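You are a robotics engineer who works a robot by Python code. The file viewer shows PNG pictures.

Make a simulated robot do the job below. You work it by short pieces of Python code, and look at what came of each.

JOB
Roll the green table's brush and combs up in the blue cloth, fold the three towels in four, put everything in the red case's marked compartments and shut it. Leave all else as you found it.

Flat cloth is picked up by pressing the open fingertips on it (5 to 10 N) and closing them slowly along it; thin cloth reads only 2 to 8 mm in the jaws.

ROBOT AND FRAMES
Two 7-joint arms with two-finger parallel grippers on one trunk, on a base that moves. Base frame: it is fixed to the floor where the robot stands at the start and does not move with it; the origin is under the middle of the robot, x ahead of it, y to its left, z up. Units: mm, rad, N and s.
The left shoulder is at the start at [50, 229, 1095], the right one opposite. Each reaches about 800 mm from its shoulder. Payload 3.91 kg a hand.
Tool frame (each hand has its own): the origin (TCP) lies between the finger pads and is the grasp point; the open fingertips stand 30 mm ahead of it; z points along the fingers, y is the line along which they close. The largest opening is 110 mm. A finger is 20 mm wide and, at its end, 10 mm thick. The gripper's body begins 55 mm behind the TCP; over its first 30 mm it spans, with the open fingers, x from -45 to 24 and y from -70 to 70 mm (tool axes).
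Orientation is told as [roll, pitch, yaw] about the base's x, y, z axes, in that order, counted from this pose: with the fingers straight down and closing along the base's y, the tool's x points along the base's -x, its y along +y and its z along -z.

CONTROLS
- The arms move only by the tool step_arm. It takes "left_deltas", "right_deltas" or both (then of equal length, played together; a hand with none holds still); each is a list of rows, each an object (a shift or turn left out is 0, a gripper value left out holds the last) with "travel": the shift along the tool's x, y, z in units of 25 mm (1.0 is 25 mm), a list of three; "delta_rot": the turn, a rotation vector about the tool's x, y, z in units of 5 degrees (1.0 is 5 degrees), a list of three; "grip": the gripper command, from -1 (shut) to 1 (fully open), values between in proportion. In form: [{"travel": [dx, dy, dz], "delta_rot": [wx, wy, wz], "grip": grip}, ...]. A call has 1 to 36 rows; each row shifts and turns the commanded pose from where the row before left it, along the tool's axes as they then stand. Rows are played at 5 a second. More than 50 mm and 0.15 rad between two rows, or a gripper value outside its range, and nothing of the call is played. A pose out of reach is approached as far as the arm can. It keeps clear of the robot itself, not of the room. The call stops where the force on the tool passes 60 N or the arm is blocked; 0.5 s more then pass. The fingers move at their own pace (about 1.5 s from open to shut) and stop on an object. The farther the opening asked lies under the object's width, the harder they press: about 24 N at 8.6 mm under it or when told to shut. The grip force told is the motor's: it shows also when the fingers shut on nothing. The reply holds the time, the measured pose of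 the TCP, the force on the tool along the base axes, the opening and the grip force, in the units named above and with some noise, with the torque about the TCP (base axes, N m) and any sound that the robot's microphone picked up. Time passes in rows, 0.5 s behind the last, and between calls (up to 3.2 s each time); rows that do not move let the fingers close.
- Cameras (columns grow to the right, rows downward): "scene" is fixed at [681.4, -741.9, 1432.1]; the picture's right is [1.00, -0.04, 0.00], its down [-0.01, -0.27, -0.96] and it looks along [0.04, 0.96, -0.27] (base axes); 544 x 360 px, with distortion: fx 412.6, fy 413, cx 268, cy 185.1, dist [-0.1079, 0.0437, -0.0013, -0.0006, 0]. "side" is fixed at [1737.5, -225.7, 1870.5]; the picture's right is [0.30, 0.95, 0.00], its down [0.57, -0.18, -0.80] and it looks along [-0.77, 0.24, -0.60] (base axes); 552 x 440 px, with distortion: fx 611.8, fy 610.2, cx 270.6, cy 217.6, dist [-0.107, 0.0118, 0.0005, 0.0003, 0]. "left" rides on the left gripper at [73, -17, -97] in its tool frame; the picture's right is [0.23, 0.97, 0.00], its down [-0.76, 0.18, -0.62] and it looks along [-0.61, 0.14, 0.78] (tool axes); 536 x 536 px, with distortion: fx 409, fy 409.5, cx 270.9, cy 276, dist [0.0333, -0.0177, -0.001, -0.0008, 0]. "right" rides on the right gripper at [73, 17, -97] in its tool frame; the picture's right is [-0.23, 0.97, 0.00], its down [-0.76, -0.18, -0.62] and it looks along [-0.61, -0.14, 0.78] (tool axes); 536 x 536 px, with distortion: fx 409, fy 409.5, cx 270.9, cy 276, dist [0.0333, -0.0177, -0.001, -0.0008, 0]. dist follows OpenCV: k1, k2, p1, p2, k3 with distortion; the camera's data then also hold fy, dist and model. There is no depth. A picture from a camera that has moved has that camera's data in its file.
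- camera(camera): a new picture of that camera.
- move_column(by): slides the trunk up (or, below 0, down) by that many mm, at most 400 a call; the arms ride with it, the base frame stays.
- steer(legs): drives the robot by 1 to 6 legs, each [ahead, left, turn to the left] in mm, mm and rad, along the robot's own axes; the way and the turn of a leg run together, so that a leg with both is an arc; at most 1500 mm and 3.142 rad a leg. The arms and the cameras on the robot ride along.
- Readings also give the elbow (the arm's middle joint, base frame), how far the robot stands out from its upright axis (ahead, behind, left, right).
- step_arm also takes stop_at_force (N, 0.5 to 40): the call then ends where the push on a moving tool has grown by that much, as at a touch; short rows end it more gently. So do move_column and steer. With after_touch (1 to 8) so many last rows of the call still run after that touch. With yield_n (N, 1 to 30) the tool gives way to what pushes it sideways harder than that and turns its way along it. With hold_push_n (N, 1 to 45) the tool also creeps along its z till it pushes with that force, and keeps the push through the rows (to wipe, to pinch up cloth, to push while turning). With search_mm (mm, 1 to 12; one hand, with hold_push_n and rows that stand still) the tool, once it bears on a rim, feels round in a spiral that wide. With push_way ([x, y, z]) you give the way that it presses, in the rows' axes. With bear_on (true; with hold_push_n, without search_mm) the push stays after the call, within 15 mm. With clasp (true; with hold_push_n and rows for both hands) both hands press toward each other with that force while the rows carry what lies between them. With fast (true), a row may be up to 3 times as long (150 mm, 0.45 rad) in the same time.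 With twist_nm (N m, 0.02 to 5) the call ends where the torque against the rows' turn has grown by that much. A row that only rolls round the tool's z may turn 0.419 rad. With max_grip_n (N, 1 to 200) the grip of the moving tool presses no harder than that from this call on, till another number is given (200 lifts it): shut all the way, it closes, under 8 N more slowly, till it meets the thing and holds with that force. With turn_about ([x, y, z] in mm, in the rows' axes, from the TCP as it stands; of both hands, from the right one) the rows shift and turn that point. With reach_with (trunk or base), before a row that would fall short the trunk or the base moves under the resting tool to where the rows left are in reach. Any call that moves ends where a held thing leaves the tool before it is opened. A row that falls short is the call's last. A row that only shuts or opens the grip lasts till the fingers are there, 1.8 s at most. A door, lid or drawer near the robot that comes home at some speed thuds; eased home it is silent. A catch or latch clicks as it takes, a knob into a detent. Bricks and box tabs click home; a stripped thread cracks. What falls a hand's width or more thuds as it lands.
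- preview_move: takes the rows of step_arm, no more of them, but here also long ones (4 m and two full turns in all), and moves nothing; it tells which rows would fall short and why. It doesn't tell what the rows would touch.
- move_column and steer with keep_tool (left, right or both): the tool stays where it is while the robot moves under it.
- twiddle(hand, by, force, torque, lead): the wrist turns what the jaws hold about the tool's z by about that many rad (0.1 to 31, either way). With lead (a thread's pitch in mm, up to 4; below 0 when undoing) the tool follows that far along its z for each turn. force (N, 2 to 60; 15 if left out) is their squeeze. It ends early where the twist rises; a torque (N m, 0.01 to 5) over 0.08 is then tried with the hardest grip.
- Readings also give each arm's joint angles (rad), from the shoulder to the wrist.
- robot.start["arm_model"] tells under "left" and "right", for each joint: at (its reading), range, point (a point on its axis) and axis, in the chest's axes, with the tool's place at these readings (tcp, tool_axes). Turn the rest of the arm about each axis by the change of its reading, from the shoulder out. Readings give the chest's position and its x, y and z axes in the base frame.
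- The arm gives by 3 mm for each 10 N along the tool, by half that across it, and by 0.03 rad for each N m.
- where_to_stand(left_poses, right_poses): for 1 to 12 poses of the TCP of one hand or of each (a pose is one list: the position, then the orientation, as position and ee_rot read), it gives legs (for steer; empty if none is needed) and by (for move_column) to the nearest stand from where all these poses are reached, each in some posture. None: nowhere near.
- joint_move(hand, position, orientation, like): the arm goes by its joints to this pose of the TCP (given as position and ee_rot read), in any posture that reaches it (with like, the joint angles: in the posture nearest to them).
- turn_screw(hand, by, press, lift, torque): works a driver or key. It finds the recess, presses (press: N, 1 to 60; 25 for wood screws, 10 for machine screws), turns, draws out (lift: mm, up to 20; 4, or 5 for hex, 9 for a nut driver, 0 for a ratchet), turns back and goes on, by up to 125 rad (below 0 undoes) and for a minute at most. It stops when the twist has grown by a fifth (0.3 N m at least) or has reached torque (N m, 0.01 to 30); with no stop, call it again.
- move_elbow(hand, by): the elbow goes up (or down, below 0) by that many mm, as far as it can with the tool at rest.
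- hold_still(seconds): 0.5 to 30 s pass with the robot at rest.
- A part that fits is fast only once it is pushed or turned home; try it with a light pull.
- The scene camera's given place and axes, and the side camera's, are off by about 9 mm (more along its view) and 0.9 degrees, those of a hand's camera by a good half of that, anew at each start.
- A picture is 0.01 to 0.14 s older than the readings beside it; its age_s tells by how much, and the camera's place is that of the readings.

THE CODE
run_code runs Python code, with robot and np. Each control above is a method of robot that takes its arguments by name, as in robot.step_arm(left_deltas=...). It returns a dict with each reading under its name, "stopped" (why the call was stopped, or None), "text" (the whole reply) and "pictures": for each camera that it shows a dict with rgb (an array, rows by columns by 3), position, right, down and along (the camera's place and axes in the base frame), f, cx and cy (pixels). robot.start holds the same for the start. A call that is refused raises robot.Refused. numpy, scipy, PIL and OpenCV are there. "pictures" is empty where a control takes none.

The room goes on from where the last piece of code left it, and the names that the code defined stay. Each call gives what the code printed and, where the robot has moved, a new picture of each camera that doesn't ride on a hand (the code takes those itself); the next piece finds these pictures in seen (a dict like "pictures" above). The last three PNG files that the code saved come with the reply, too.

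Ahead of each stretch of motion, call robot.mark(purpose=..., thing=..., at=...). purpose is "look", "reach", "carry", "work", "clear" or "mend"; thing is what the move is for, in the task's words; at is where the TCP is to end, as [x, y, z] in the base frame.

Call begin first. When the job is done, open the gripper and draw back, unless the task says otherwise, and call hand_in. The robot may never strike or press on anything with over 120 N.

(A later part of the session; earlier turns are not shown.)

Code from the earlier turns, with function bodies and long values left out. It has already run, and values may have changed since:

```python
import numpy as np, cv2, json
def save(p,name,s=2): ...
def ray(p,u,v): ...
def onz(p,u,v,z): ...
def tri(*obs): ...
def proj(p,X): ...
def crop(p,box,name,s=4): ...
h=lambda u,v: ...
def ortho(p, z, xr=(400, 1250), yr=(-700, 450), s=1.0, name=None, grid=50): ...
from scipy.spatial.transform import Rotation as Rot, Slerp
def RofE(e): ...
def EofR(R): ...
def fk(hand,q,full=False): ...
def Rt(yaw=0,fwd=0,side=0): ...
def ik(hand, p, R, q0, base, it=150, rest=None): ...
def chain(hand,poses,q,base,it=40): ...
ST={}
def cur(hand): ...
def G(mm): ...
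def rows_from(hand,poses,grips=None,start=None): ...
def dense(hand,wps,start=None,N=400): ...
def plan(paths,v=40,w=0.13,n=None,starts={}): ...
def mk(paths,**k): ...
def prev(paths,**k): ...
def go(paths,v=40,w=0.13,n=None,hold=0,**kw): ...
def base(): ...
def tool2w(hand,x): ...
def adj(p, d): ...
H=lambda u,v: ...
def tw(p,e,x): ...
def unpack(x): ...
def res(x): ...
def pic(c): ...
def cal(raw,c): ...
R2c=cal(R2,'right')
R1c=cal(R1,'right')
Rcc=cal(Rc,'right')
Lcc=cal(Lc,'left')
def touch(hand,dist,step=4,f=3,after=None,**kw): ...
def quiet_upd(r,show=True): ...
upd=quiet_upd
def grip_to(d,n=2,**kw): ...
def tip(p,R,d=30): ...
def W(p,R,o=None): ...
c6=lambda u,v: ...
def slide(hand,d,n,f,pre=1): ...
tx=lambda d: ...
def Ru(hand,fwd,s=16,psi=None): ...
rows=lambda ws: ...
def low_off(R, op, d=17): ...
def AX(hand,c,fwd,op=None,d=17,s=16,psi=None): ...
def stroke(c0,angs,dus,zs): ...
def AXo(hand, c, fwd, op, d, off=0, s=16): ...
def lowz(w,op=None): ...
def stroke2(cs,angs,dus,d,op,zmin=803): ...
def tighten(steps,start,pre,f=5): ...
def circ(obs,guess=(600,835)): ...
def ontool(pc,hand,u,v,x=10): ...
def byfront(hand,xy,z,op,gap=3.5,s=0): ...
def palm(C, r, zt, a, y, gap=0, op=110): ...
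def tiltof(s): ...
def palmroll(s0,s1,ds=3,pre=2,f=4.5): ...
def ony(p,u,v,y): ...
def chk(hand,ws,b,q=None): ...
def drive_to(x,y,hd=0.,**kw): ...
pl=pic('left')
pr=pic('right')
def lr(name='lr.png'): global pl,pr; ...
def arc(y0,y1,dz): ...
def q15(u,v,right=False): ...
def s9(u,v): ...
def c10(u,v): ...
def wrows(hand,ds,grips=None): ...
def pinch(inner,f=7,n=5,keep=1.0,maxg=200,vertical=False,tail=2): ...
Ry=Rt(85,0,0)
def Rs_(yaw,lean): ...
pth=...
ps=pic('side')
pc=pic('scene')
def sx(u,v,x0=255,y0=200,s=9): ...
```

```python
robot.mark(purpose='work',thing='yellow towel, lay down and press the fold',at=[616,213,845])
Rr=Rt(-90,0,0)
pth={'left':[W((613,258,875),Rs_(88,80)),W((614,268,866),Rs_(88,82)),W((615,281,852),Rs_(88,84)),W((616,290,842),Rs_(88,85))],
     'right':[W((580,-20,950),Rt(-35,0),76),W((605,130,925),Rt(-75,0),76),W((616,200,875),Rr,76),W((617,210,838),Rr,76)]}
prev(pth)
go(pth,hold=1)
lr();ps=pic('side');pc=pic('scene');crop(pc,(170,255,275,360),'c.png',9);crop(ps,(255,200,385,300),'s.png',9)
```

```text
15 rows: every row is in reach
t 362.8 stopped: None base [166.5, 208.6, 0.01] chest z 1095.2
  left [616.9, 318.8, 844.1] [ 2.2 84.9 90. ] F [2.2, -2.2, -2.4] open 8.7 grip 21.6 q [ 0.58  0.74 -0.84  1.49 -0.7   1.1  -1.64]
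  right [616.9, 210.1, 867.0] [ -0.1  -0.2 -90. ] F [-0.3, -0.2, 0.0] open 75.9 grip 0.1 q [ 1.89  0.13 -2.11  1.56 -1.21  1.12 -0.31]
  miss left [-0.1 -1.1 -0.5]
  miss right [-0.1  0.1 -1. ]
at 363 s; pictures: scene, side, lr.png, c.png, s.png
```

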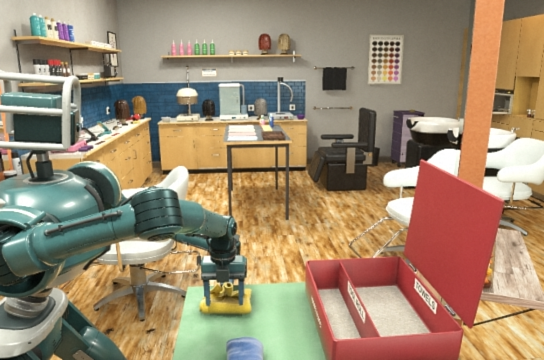

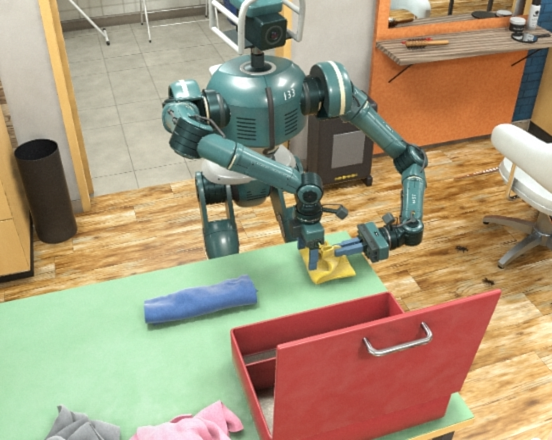

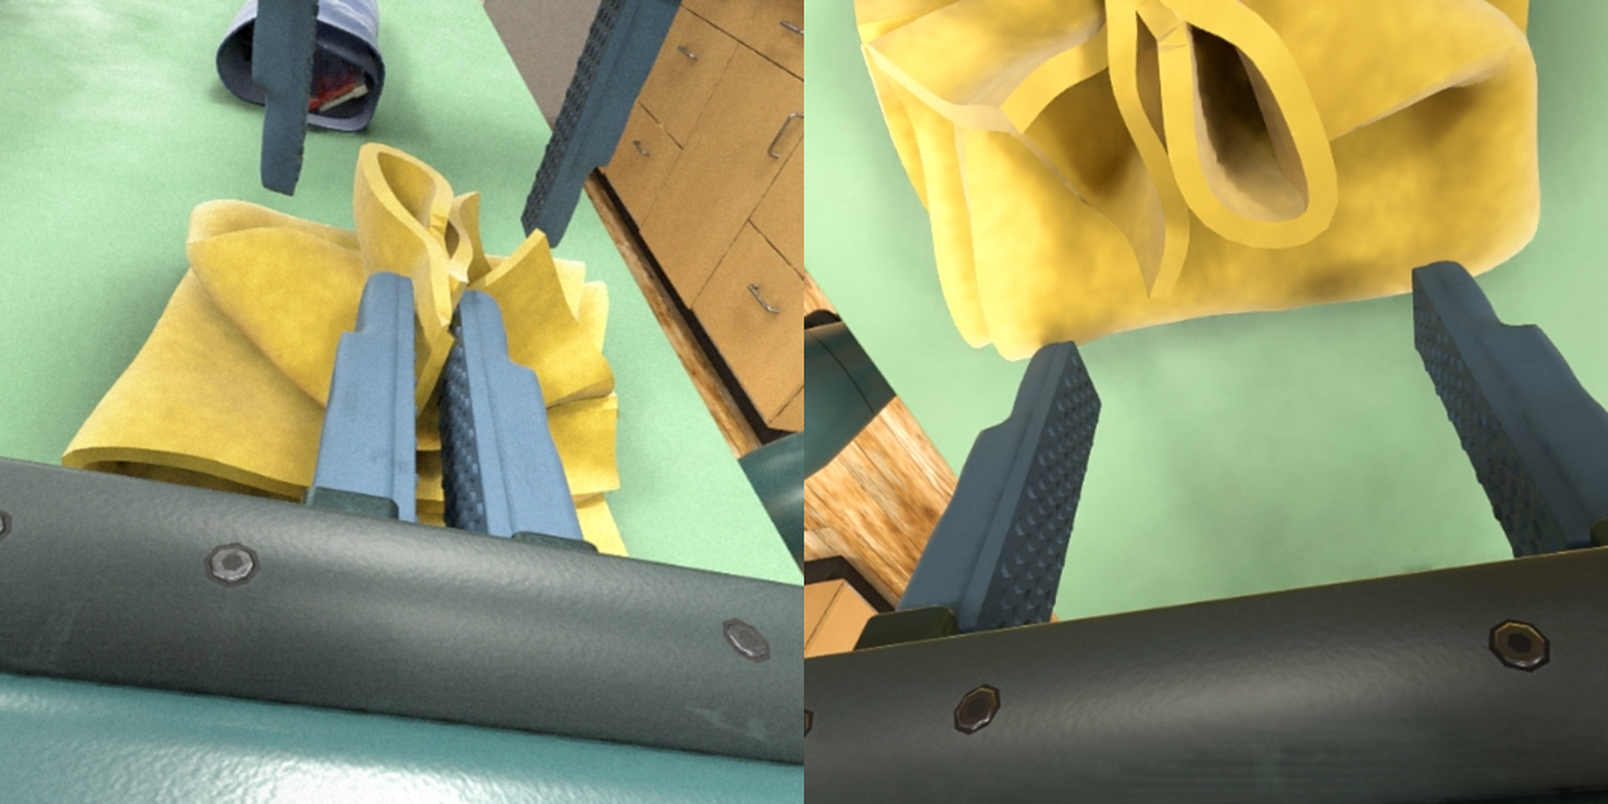

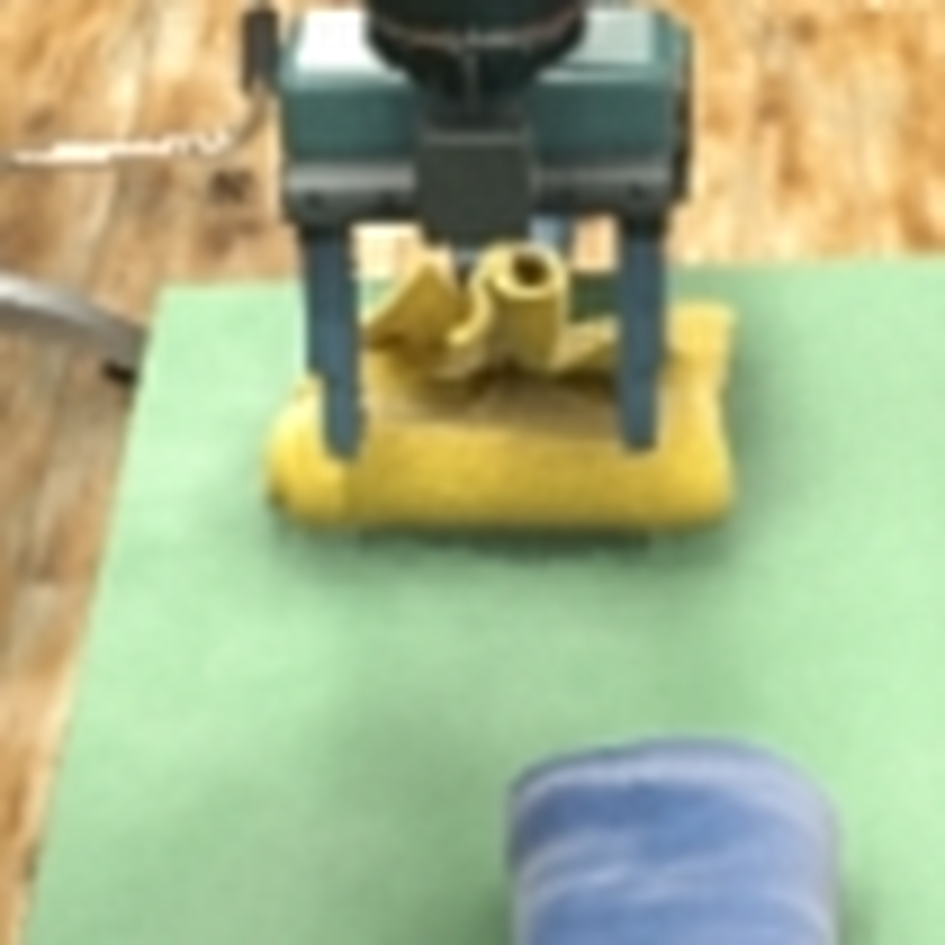

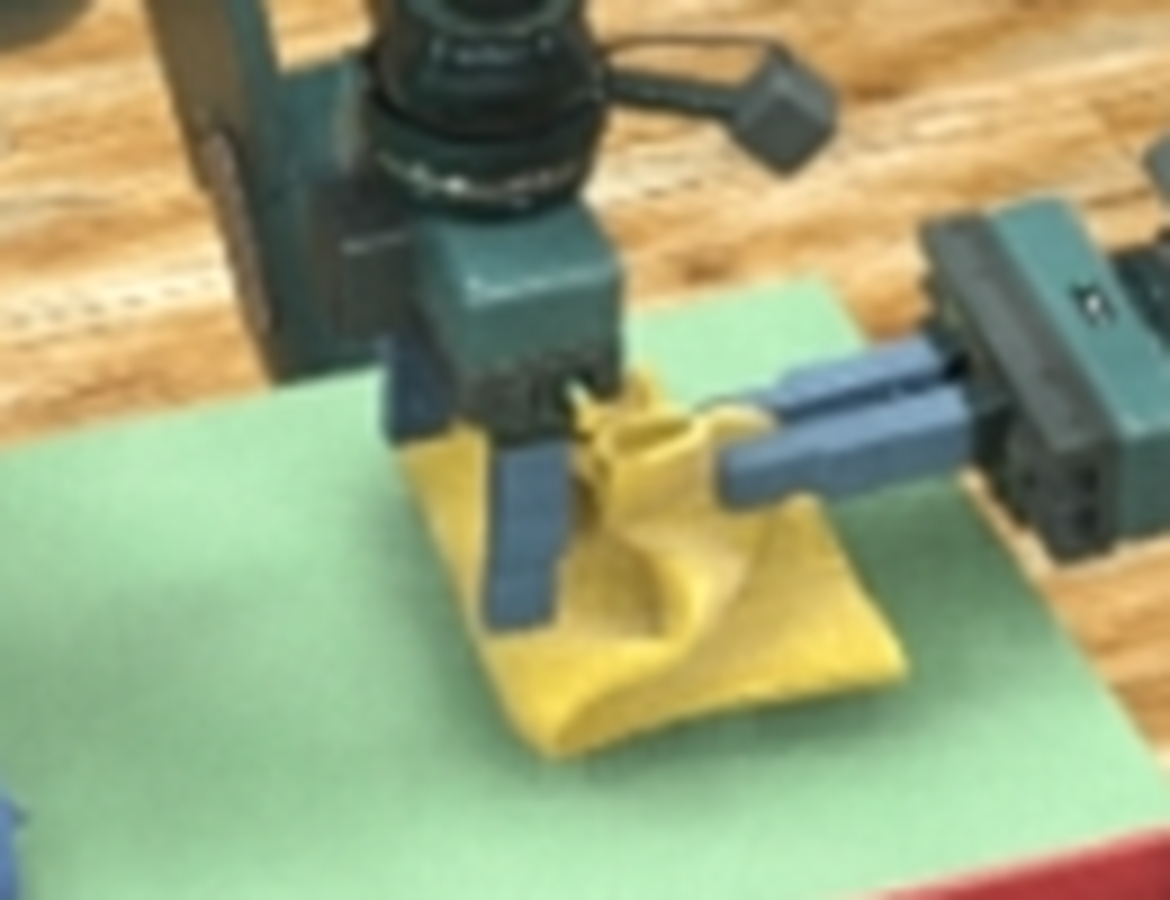

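```python
go({'right':[W((619,221,834),Rr,84),W((619,224,822),Rr,84)]},n=3)
upd(robot.step_arm(right_deltas=[{},{},{}],hold_push_n=8,bear_on=True))
ps=pic('side');crop(ps,(255,200,385,300),'s0.png',9)
robot.mark(purpose='clear',thing='yellow towel',at=[617,390,875])
go({'left':[W((616,297,842),Rs_(88,85),20),W((616,304,843),Rs_(88,85),56),W((616,330,848),Rs_(88,83),70),W((616,365,868),Rs_(88,75),70)]},n=8,hold=1)
lr();ps=pic('side');crop(ps,(255,200,385,300),'s.png',9)
```

```text
t 364.0 stopped: None base [166.5, 208.6, 0.01] chest z 1095.3
  left [616.9, 319.0, 844.5] [ 1.8 84.9 89.6] F [2.2, -2.2, -2.6] open 8.7 grip 21.7 q [ 0.58  0.74 -0.84  1.49 -0.7   1.1  -1.64]
  right [619.6, 224.3, 852.7] [ -0.1   0.3 -90. ] F [-0.1, -0.1, 1.1] open 84.0 grip 0.0 q [ 1.85  0.09 -2.11  1.51 -1.22  1.1  -0.31]
  miss right [0.6 0.3 0.7]
t 365.2 stopped: None base [166.5, 208.6, 0.01] chest z 1095.3
  left [616.8, 319.0, 844.5] [ 1.8 84.9 89.6] F [2.2, -2.1, -2.6] open 8.7 grip 22.6 q [ 0.58  0.74 -0.84  1.49 -0.7   1.1  -1.64]
  right [619.5, 224.1, 848.8] [ -0.1   0.4 -90.1] F [0.3, 0.8, 4.0] open 83.7 grip 0.1 q [ 1.84  0.09 -2.11  1.51 -1.22  1.09 -0.3 ]
  extra {'left_mean force': [2.17, -2.11, -2.53], 'right_mean force': [0.27, 0.58, 2.73], 'right_still pressing with': 8}
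t 367.6 stopped: None base [166.5, 208.6, 0.01] chest z 1095.2
  left [616.0, 394.0, 875.5] [ 0.6 75.1 88.7] F [1.8, -1.7, -3.0] open 70.0 grip 0.0 q [ 0.65  0.95 -0.81  1.56 -0.74  1.19 -1.52]
  right [619.7, 224.4, 846.9] [  0.    0.4 -90.1] F [1.0, 1.0, 7.7] open 83.7 grip 0.0 q [ 1.84  0.09 -2.11  1.51 -1.23  1.09 -0.3 ]
  extra {'right_still pressing with': 8}
  miss left [-1.   0.  -0.3]
at 368 s; pictures: scene, side, s0.png, lr.png, s.png
```

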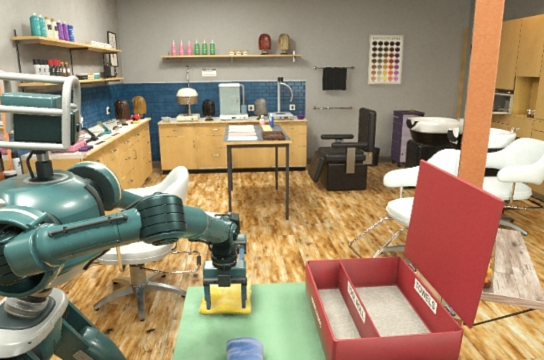

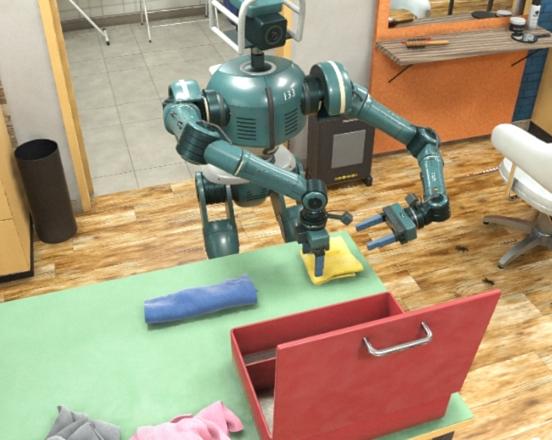

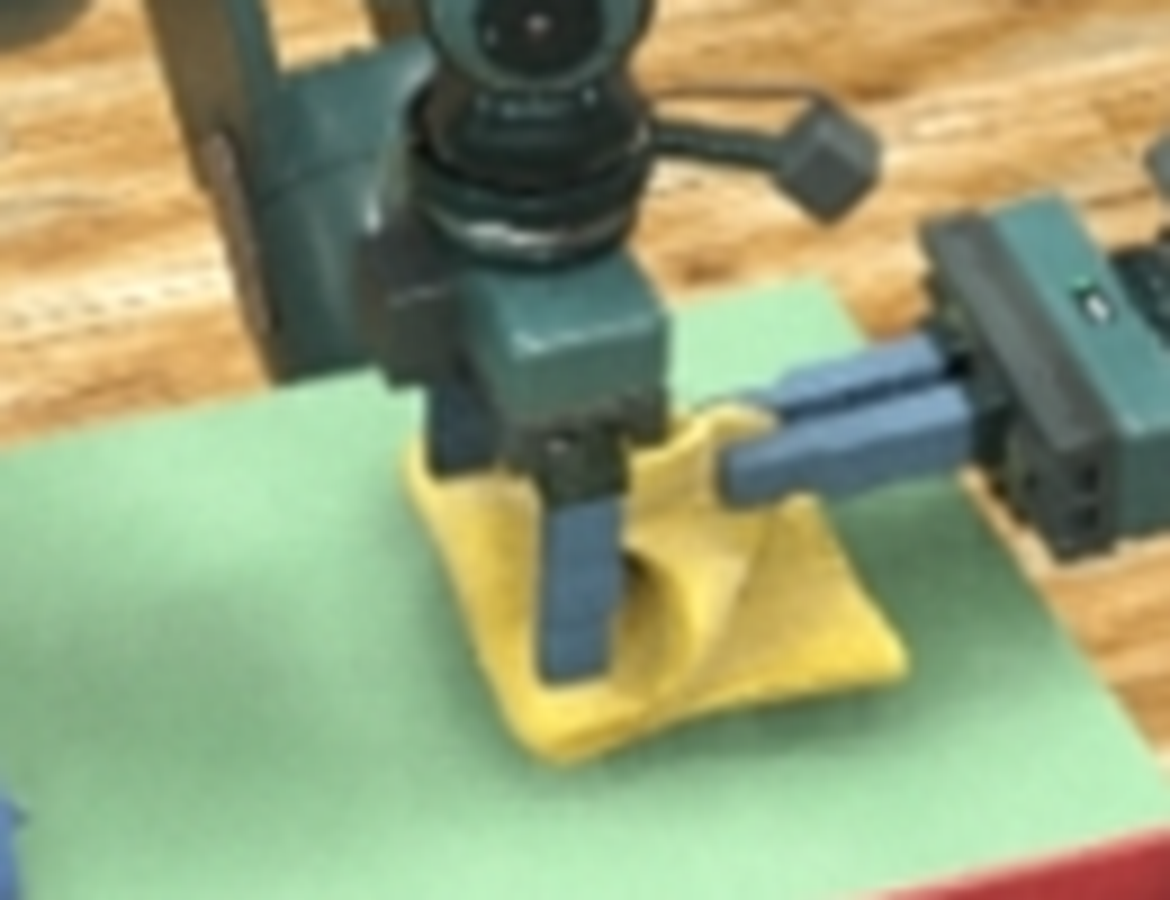

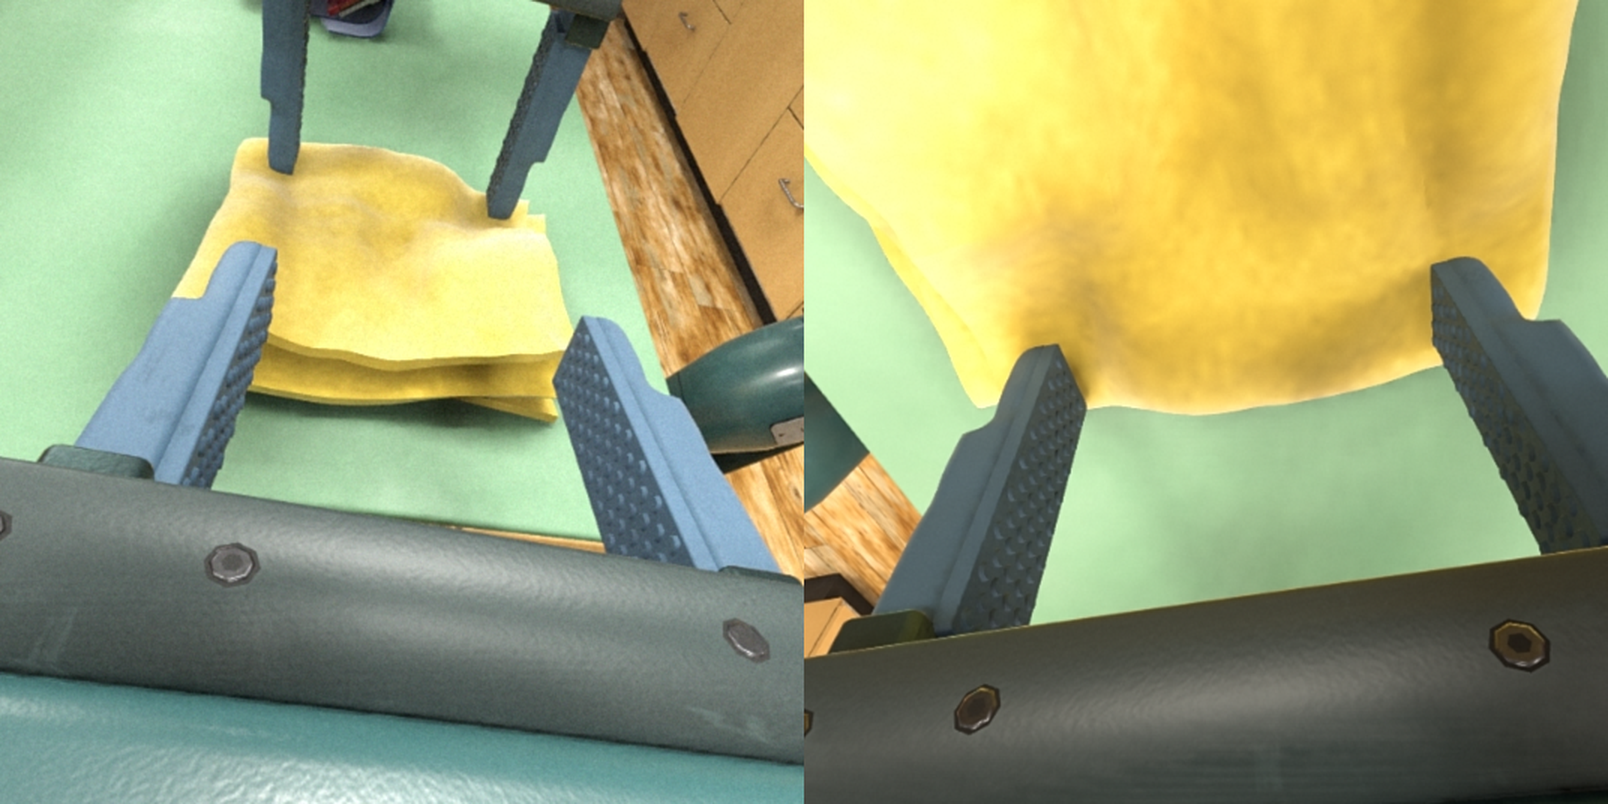

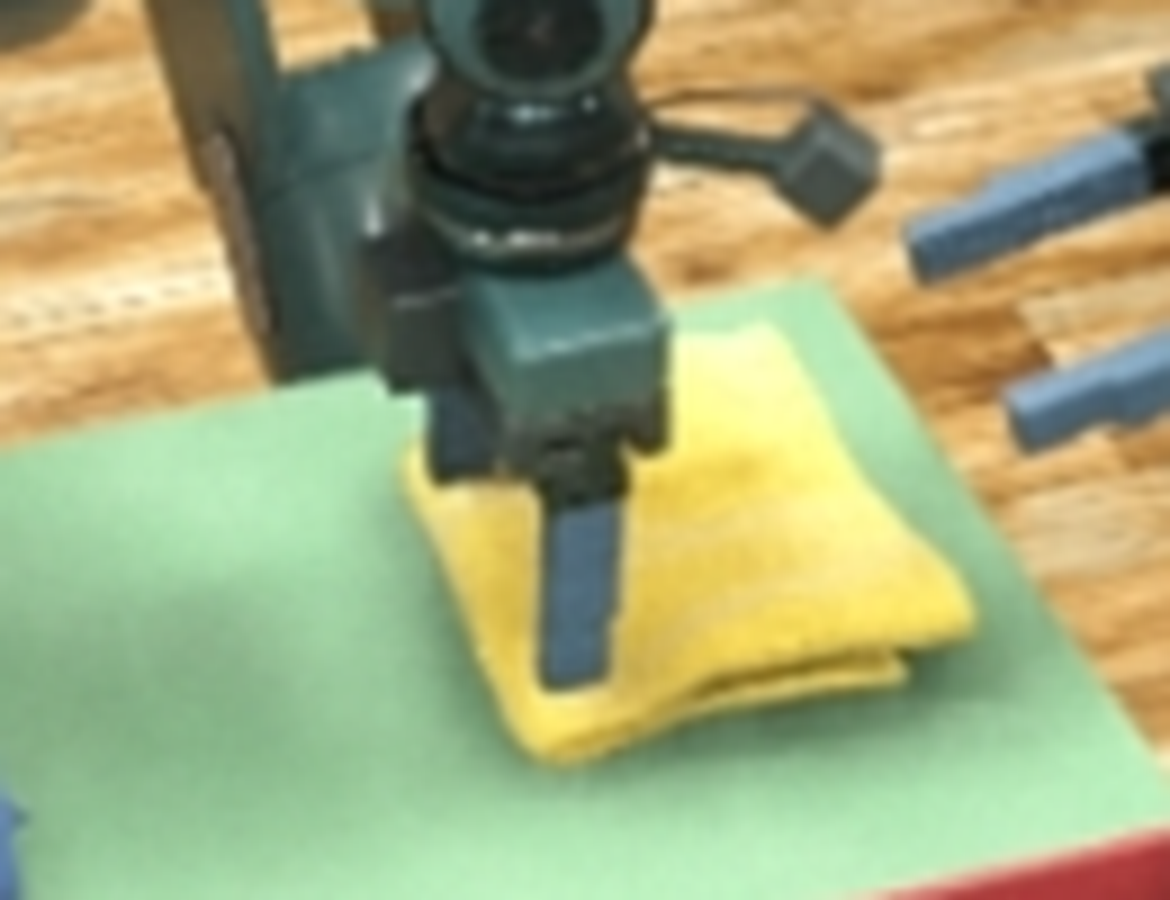

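```python
robot.mark(purpose='clear',thing='yellow towel',at=[600,60,1000])
pth={'right':[W((619,222,850),Rr,84),W((610,150,925),Rt(-55,0),70),W((600,50,975),Rt(0,0),56)],
     'left':[W((616,368,890),Rs_(88,66),70),W((610,368,940),Rs_(55,32),62),W((600,368,975),Rt(0,0),56)]}
prev(pth)
go(pth,hold=1)
lr();ps=pic('side');pc=pic('scene');crop(pc,(170,255,275,360),'c.png',9);crop(ps,(255,200,385,300),'s.png',9)
```

```text
17 rows: every row is in reach
t 371.3 stopped: None base [166.5, 208.6, 0.01] chest z 1095.9
  left [600.3, 368.7, 1005.0] [-0.2 -0.2 -0.1] F [0.1, -0.3, -0.6] open 56.0 grip 0.0 q [ 1.68  0.71 -1.38  1.84 -1.43  1.79 -2.  ]
  right [598.8, 50.0, 1002.6] [-0.1 -0.3  0.1] F [-0.3, -0.3, -0.4] open 55.4 grip 0.0 q [ 2.06  0.71 -1.87  1.86 -1.22  1.5  -2.05]
  miss right [-1.2  0.  -2.4]
  miss left [0.3 0.7 0. ]
at 371 s; pictures: scene, side, lr.png, c.png, s.png
```

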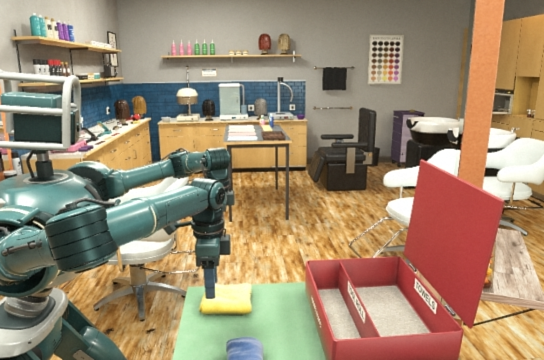

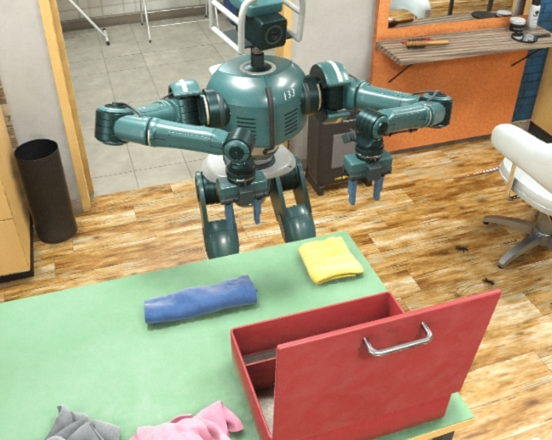

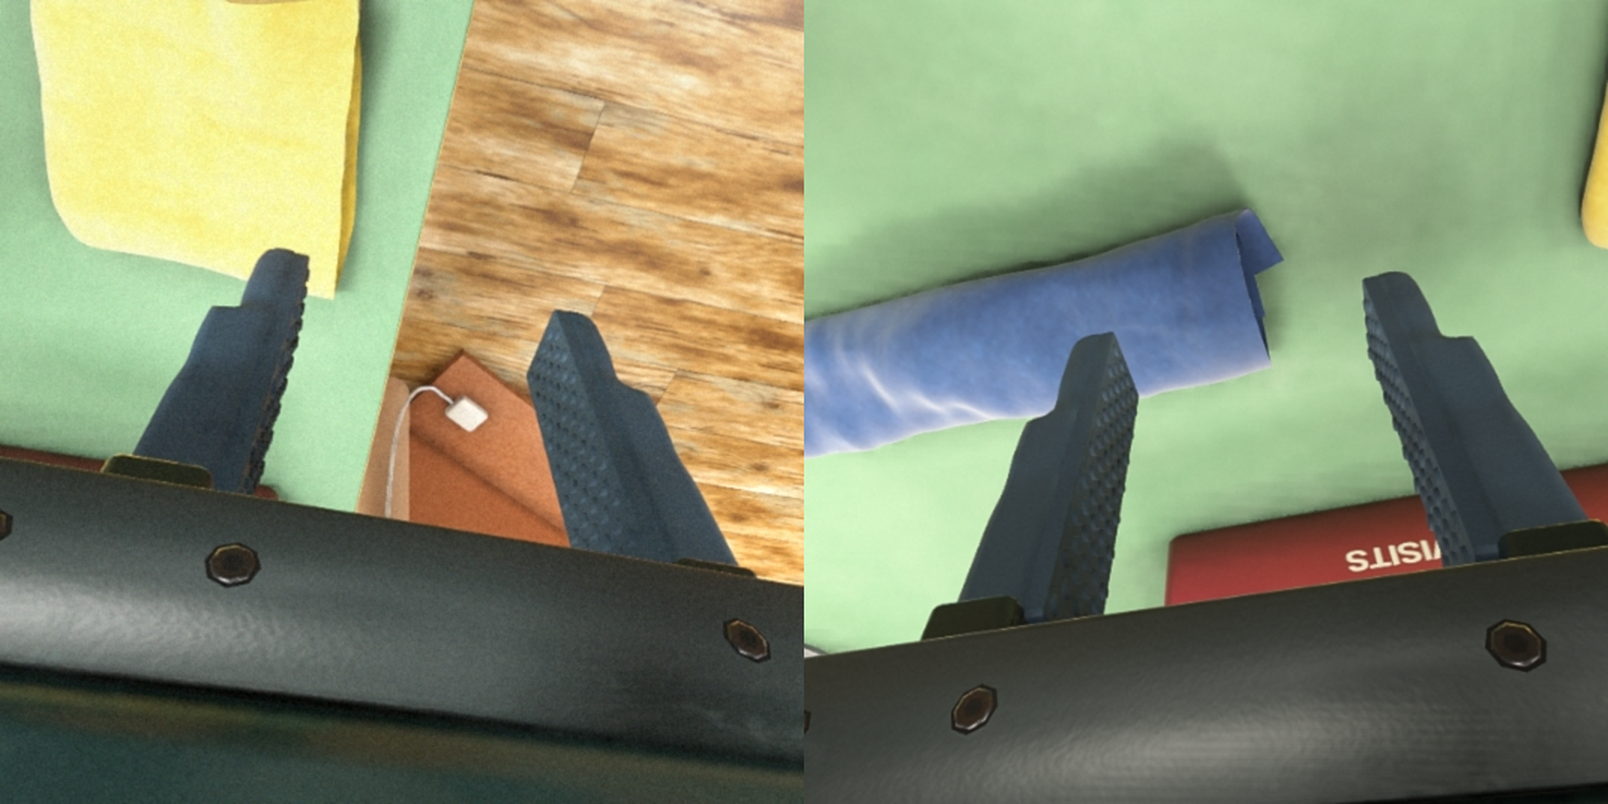

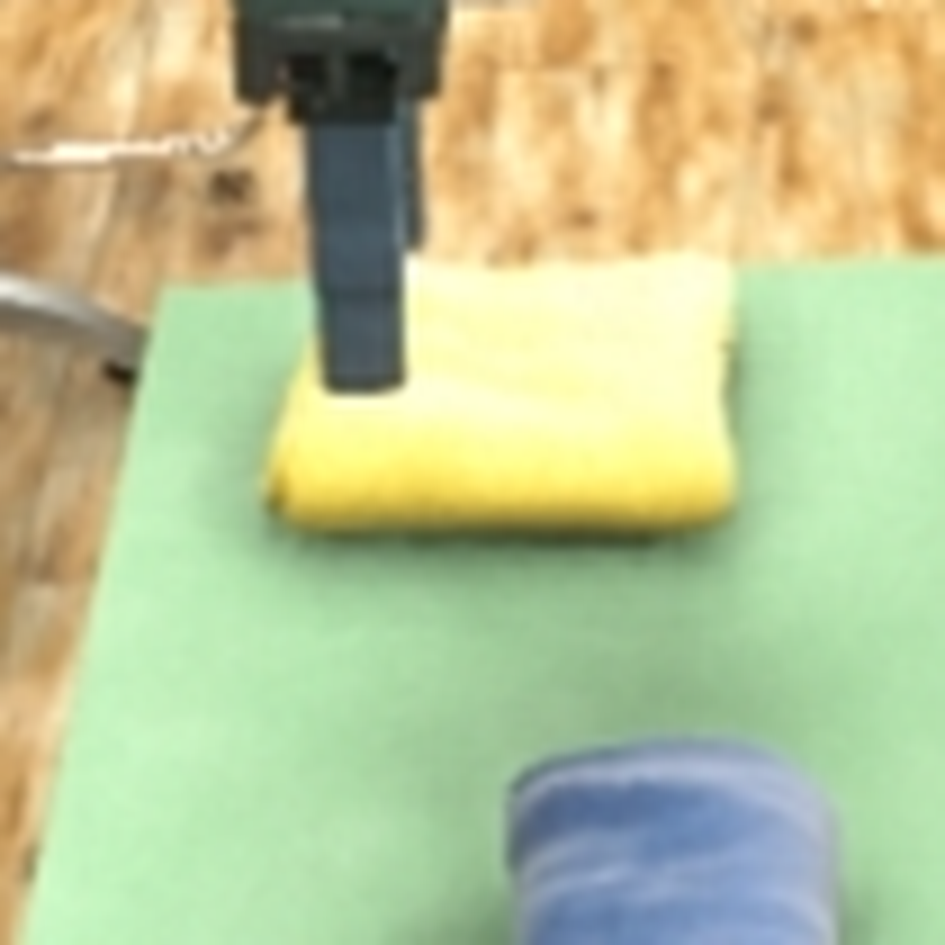

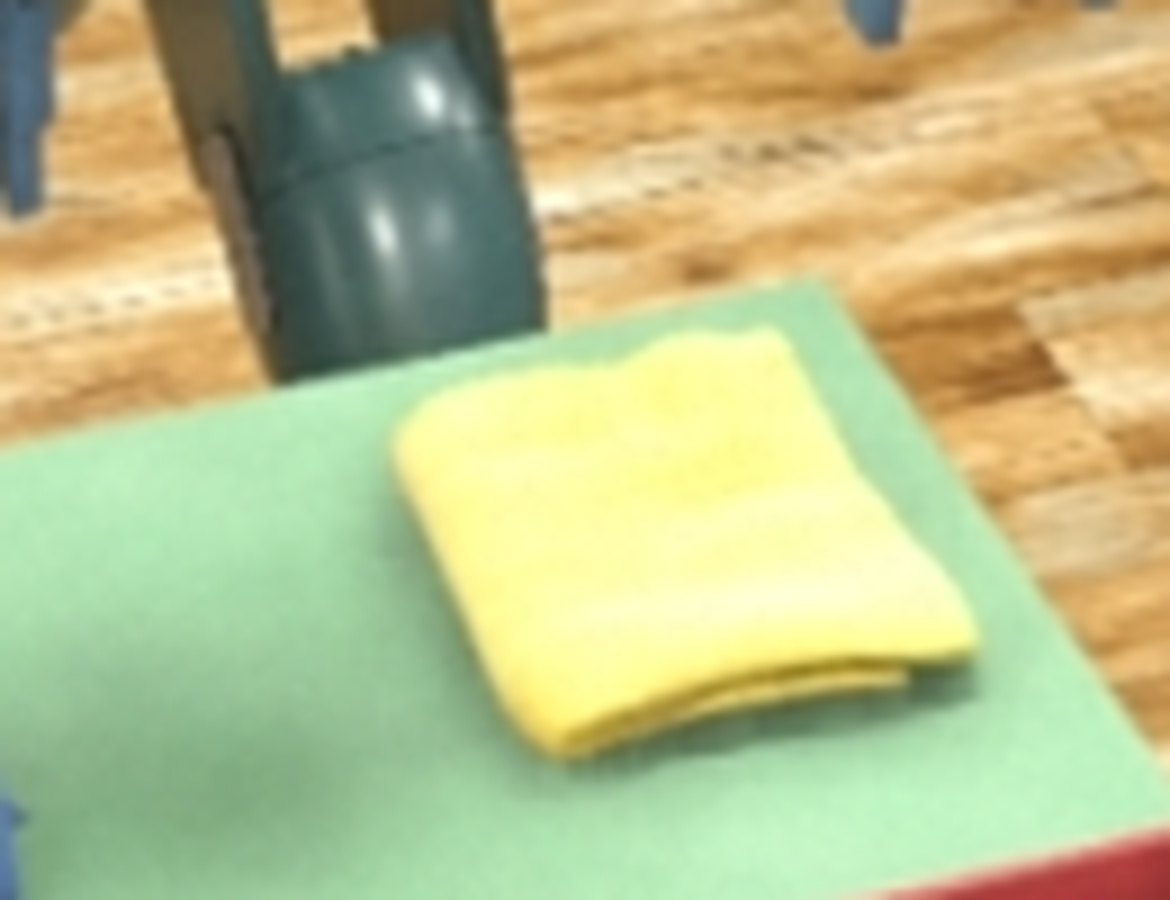

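```python
print(robot.start['stands out'],ST['stands out'])
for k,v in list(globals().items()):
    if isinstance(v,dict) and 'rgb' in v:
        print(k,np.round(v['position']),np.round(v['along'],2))
import os
print([f for f in os.listdir('.') if f.endswith('png')])
print(robot.start['text'][:3000])
```

```text
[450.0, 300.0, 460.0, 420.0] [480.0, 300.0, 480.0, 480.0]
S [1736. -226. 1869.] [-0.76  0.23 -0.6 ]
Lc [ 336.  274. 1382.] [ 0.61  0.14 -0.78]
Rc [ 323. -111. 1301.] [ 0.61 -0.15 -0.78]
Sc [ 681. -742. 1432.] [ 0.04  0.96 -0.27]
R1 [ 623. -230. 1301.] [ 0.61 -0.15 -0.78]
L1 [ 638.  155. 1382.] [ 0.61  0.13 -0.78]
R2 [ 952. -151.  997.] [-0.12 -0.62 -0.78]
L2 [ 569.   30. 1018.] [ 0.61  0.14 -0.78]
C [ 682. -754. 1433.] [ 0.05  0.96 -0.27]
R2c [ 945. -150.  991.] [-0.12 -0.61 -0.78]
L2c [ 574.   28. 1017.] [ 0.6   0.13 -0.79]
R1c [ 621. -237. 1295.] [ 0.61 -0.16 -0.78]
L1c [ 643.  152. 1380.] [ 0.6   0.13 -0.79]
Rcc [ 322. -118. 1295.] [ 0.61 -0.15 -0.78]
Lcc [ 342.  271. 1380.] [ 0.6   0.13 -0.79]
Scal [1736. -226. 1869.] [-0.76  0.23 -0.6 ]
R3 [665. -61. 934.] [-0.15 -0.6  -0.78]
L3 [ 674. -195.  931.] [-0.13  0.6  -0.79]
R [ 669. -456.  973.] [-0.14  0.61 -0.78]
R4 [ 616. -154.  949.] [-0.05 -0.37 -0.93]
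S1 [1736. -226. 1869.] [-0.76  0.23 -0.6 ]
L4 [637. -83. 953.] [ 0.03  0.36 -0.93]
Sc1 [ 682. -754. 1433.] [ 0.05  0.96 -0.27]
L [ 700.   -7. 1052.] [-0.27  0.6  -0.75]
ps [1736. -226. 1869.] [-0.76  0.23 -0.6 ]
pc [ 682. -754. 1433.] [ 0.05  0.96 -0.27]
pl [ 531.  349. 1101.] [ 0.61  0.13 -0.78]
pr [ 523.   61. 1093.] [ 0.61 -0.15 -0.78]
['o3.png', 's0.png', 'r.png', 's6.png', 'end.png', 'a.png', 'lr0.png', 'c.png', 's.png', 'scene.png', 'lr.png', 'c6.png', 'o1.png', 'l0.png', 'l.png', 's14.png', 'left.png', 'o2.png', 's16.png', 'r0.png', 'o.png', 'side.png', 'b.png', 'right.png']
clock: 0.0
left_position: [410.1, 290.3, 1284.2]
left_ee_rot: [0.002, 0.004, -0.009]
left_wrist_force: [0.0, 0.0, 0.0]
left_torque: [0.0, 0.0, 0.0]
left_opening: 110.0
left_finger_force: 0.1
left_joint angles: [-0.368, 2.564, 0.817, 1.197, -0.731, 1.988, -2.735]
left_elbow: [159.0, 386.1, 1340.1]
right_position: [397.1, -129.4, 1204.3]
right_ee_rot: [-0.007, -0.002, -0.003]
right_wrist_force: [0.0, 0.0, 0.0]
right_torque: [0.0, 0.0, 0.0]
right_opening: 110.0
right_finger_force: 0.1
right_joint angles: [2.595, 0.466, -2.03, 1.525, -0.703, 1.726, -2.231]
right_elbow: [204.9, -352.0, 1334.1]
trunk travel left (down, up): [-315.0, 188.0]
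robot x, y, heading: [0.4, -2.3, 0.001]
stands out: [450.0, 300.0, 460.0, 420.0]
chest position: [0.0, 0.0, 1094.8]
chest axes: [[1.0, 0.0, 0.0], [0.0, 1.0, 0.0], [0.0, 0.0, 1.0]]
at 371 s; pictures: none, as the robot has not moved
```

```python
save(Rcc,'a.png',2);save(R1c,'b.png',2);save(R2c,'c.png',2)
```

```text
at 371 s; pictures: a.png, b.png, c.png
```

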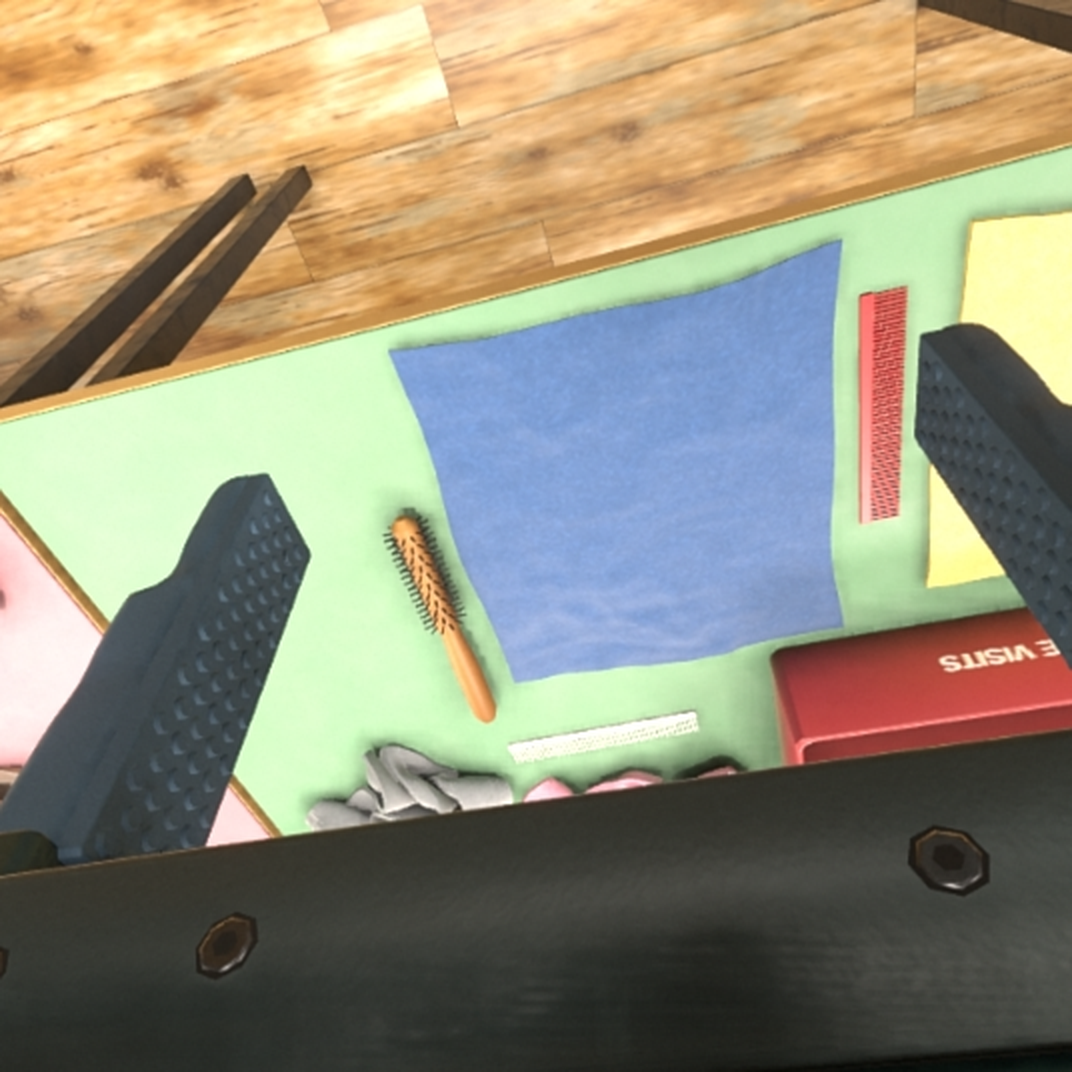

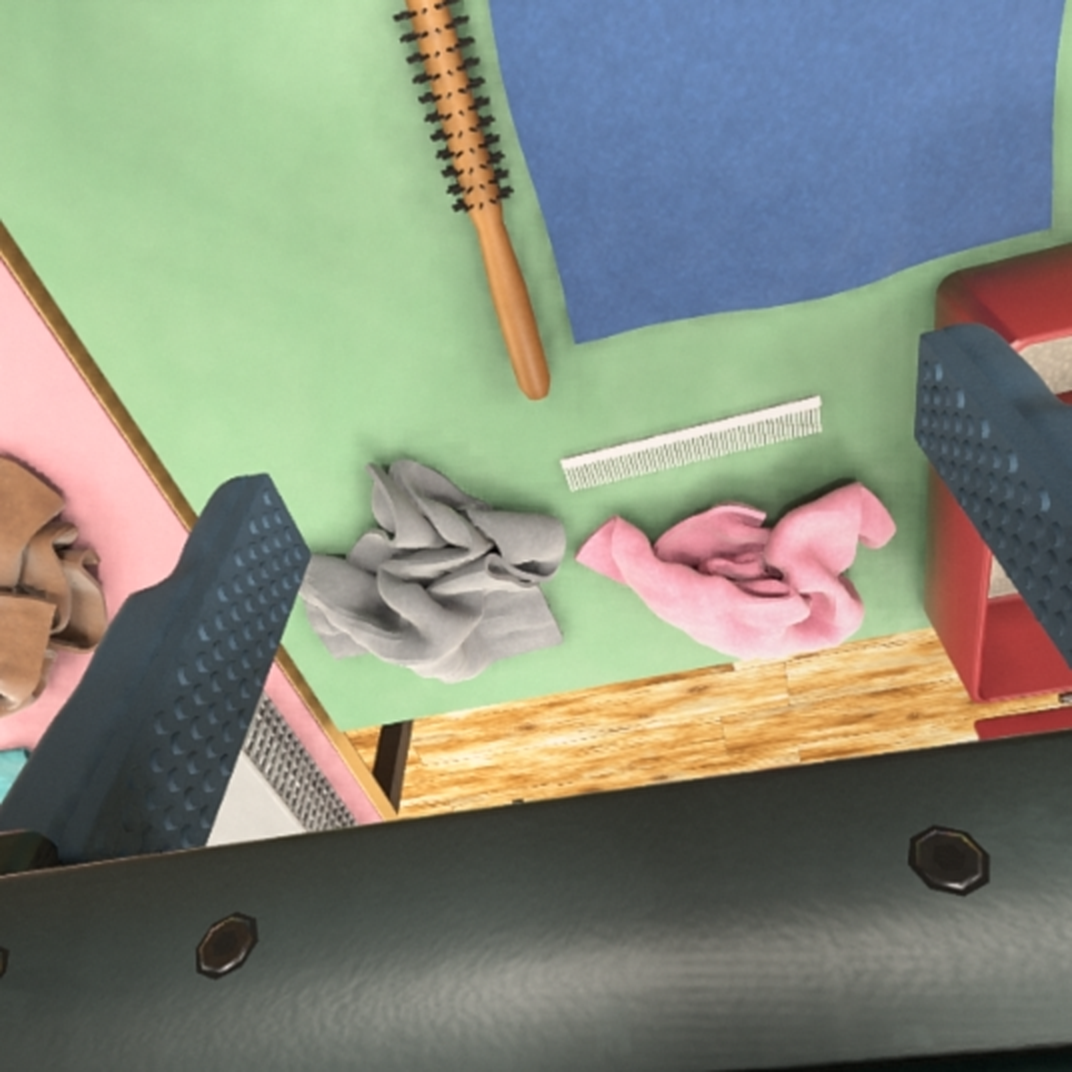

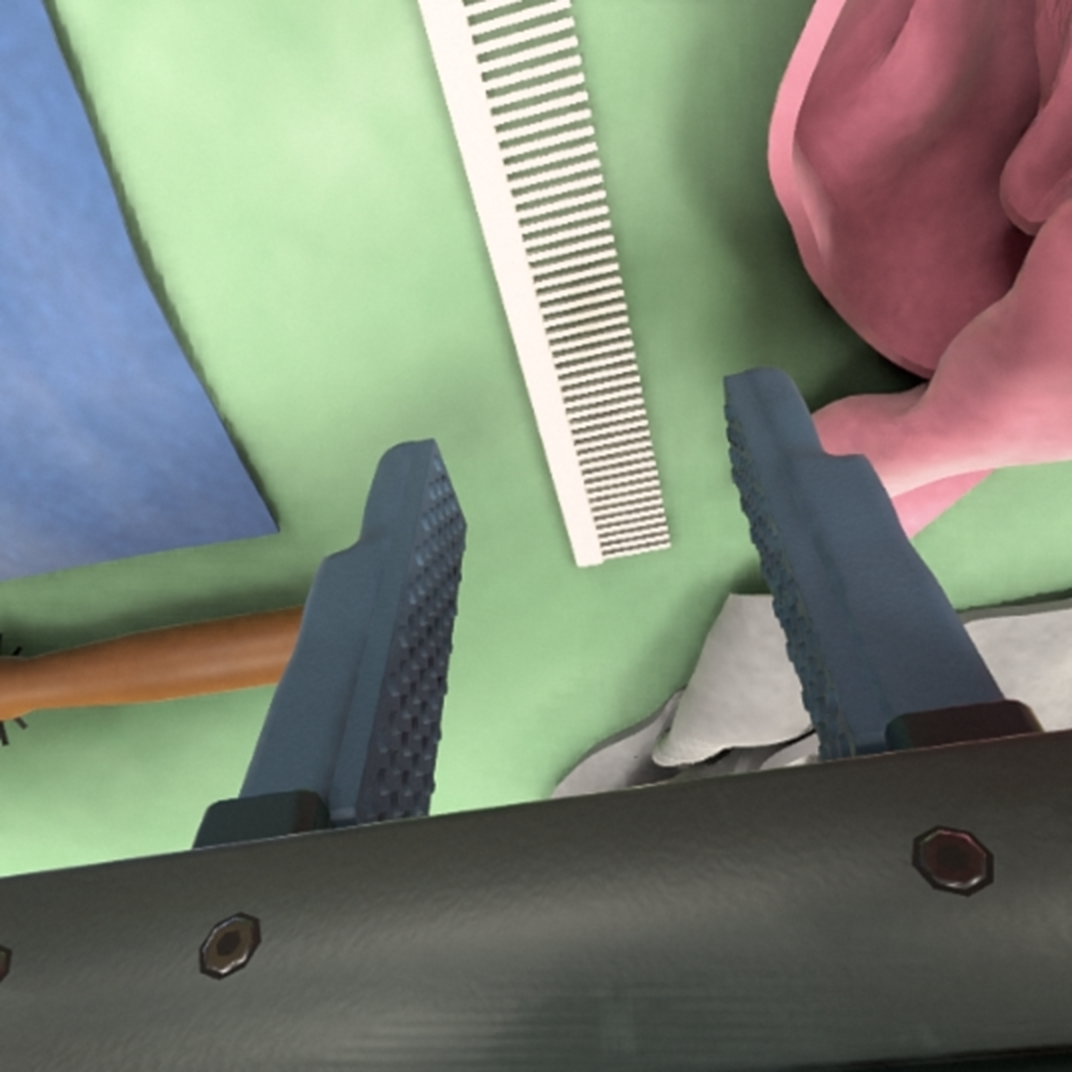

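```python
for u,v in [(303,167),(311,183),(290,171),(246,175),(255,190),(232,178),(920,2)]: print((u,v),onz(Rcc,*h(u,v),0).round())
for u,v in [(0,0),(300,0),(530,0),(800,0)]: print('top edge',onz(Rcc,*h(u,v),0).round(),onz(Rcc,*h(u,v),250).round())
save(Lcc,'a.png',2)
for u,v in [(0,0),(300,0),(530,0),(800,0)]: print('L top edge',onz(Lcc,*h(u,v),0).round(),onz(Lcc,*h(u,v),250).round())
```

```text
(303, 167) [ 545. -542.    0.]
(311, 183) [ 568. -540.    0.]
(290, 171) [ 546. -563.    0.]
(246, 175) [ 536. -629.    0.]
(255, 190) [ 558. -625.    0.]
(232, 178) [ 535. -651.    0.]
(920, 2) [550. 324.   0.]
top edge [ 268. -844.    0.] [ 278. -703.  250.]
top edge [ 357. -462.    0.] [ 351. -395.  250.]
top edge [ 427. -169.    0.] [ 407. -159.  250.]
top edge [510. 173.   0.] [474. 117. 250.]
L top edge [ 618. -447.    0.] [ 568. -317.  250.]
L top edge [523. -41.   0.] [490.  16. 250.]
L top edge [451. 271.   0.] [431. 271. 250.]
L top edge [369. 637.   0.] [364. 571. 250.]
at 371 s; pictures: a.png
```

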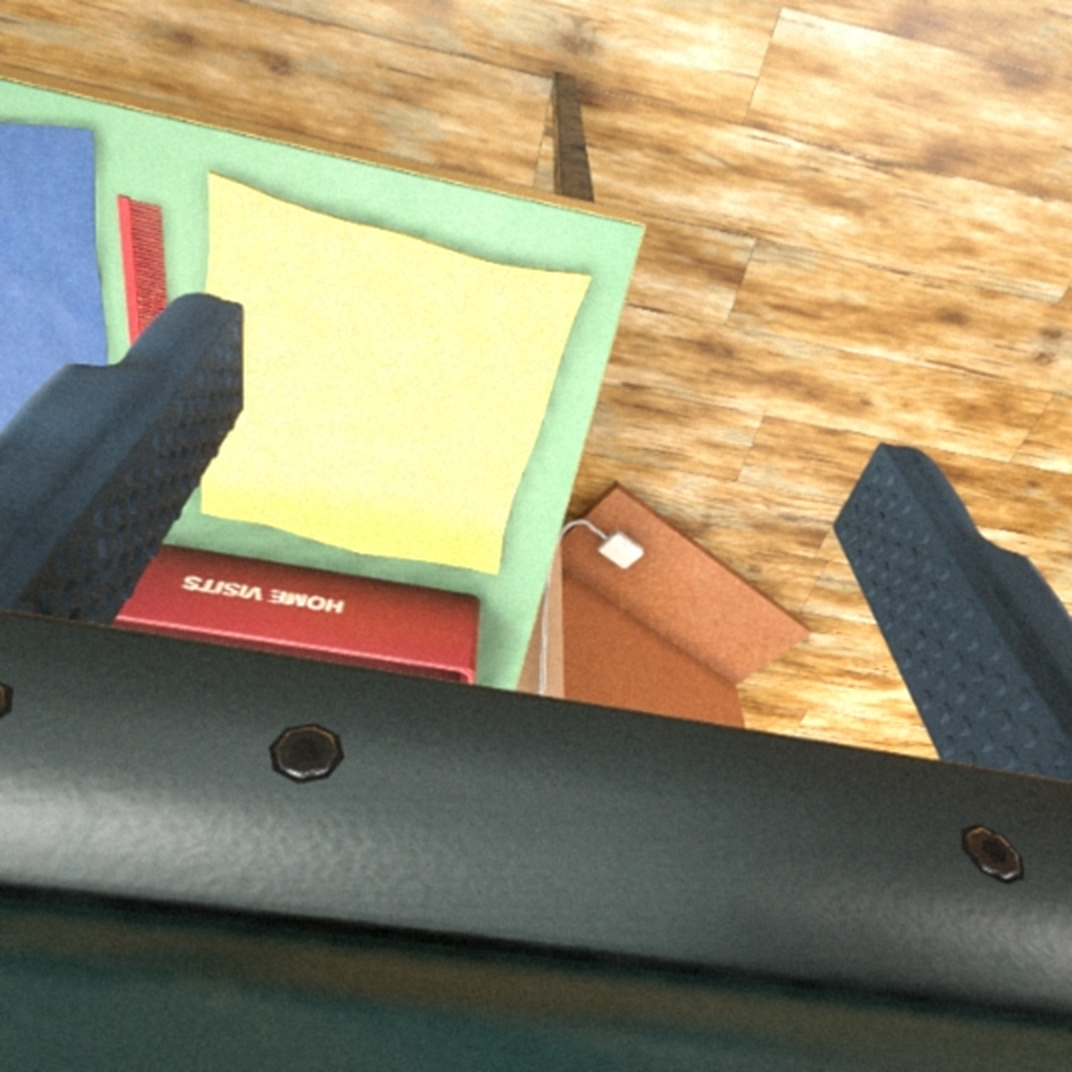

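```python
robot.mark(purpose='reach',thing='grey towel',at=[900,-430,860])
drive_to(298,-225,0)
pth={'right':[W((860,-430,950),Rt(0,12),40)],'left':[W((850,-200,960),Rt(-15,15),40)]}
prev(pth)
go(pth,hold=1)
lr();save(pl,'l.png',2);save(pr,'r.png',2)
HL1,HR1=pl,pr
```

```text
t 375.8 stopped: None base [295.2, -224.9, -0.005] chest z 1096.1
  left [730.3, -70.9, 1004.6] [-0.3 -0.1 -0.4] F [0.1, -0.4, -0.6] open 56.0 grip 0.0 q [ 1.67  0.71 -1.38  1.83 -1.43  1.79 -2.  ]
  right [726.7, -389.5, 1002.0] [-0.1 -0.3 -0.5] F [-0.3, -0.3, -0.2] open 55.4 grip 0.2 q [ 2.06  0.71 -1.87  1.86 -1.22  1.5  -2.05]
6 rows: every row is in reach
t 377.4 stopped: None base [295.2, -225.0, -0.005] chest z 1095.9
  left [842.2, -200.3, 989.0] [  4.1 -14.6 -15.5] F [0.1, 0.4, -0.6] open 39.8 grip 0.1 q [ 1.67  0.26 -1.48  1.38 -1.74  1.6  -2.29]
  right [853.3, -430.1, 979.1] [ -0.2 -12.    0. ] F [-0.5, -0.4, -0.2] open 40.6 grip 0.0 q [ 1.94  0.65 -1.91  1.5  -1.43  1.35 -2.33]
  miss right [-0.5 -0.1 -0.2]
  miss left [-0.  -0.3  0. ]
at 377 s; pictures: scene, side, lr.png, l.png, r.png
```

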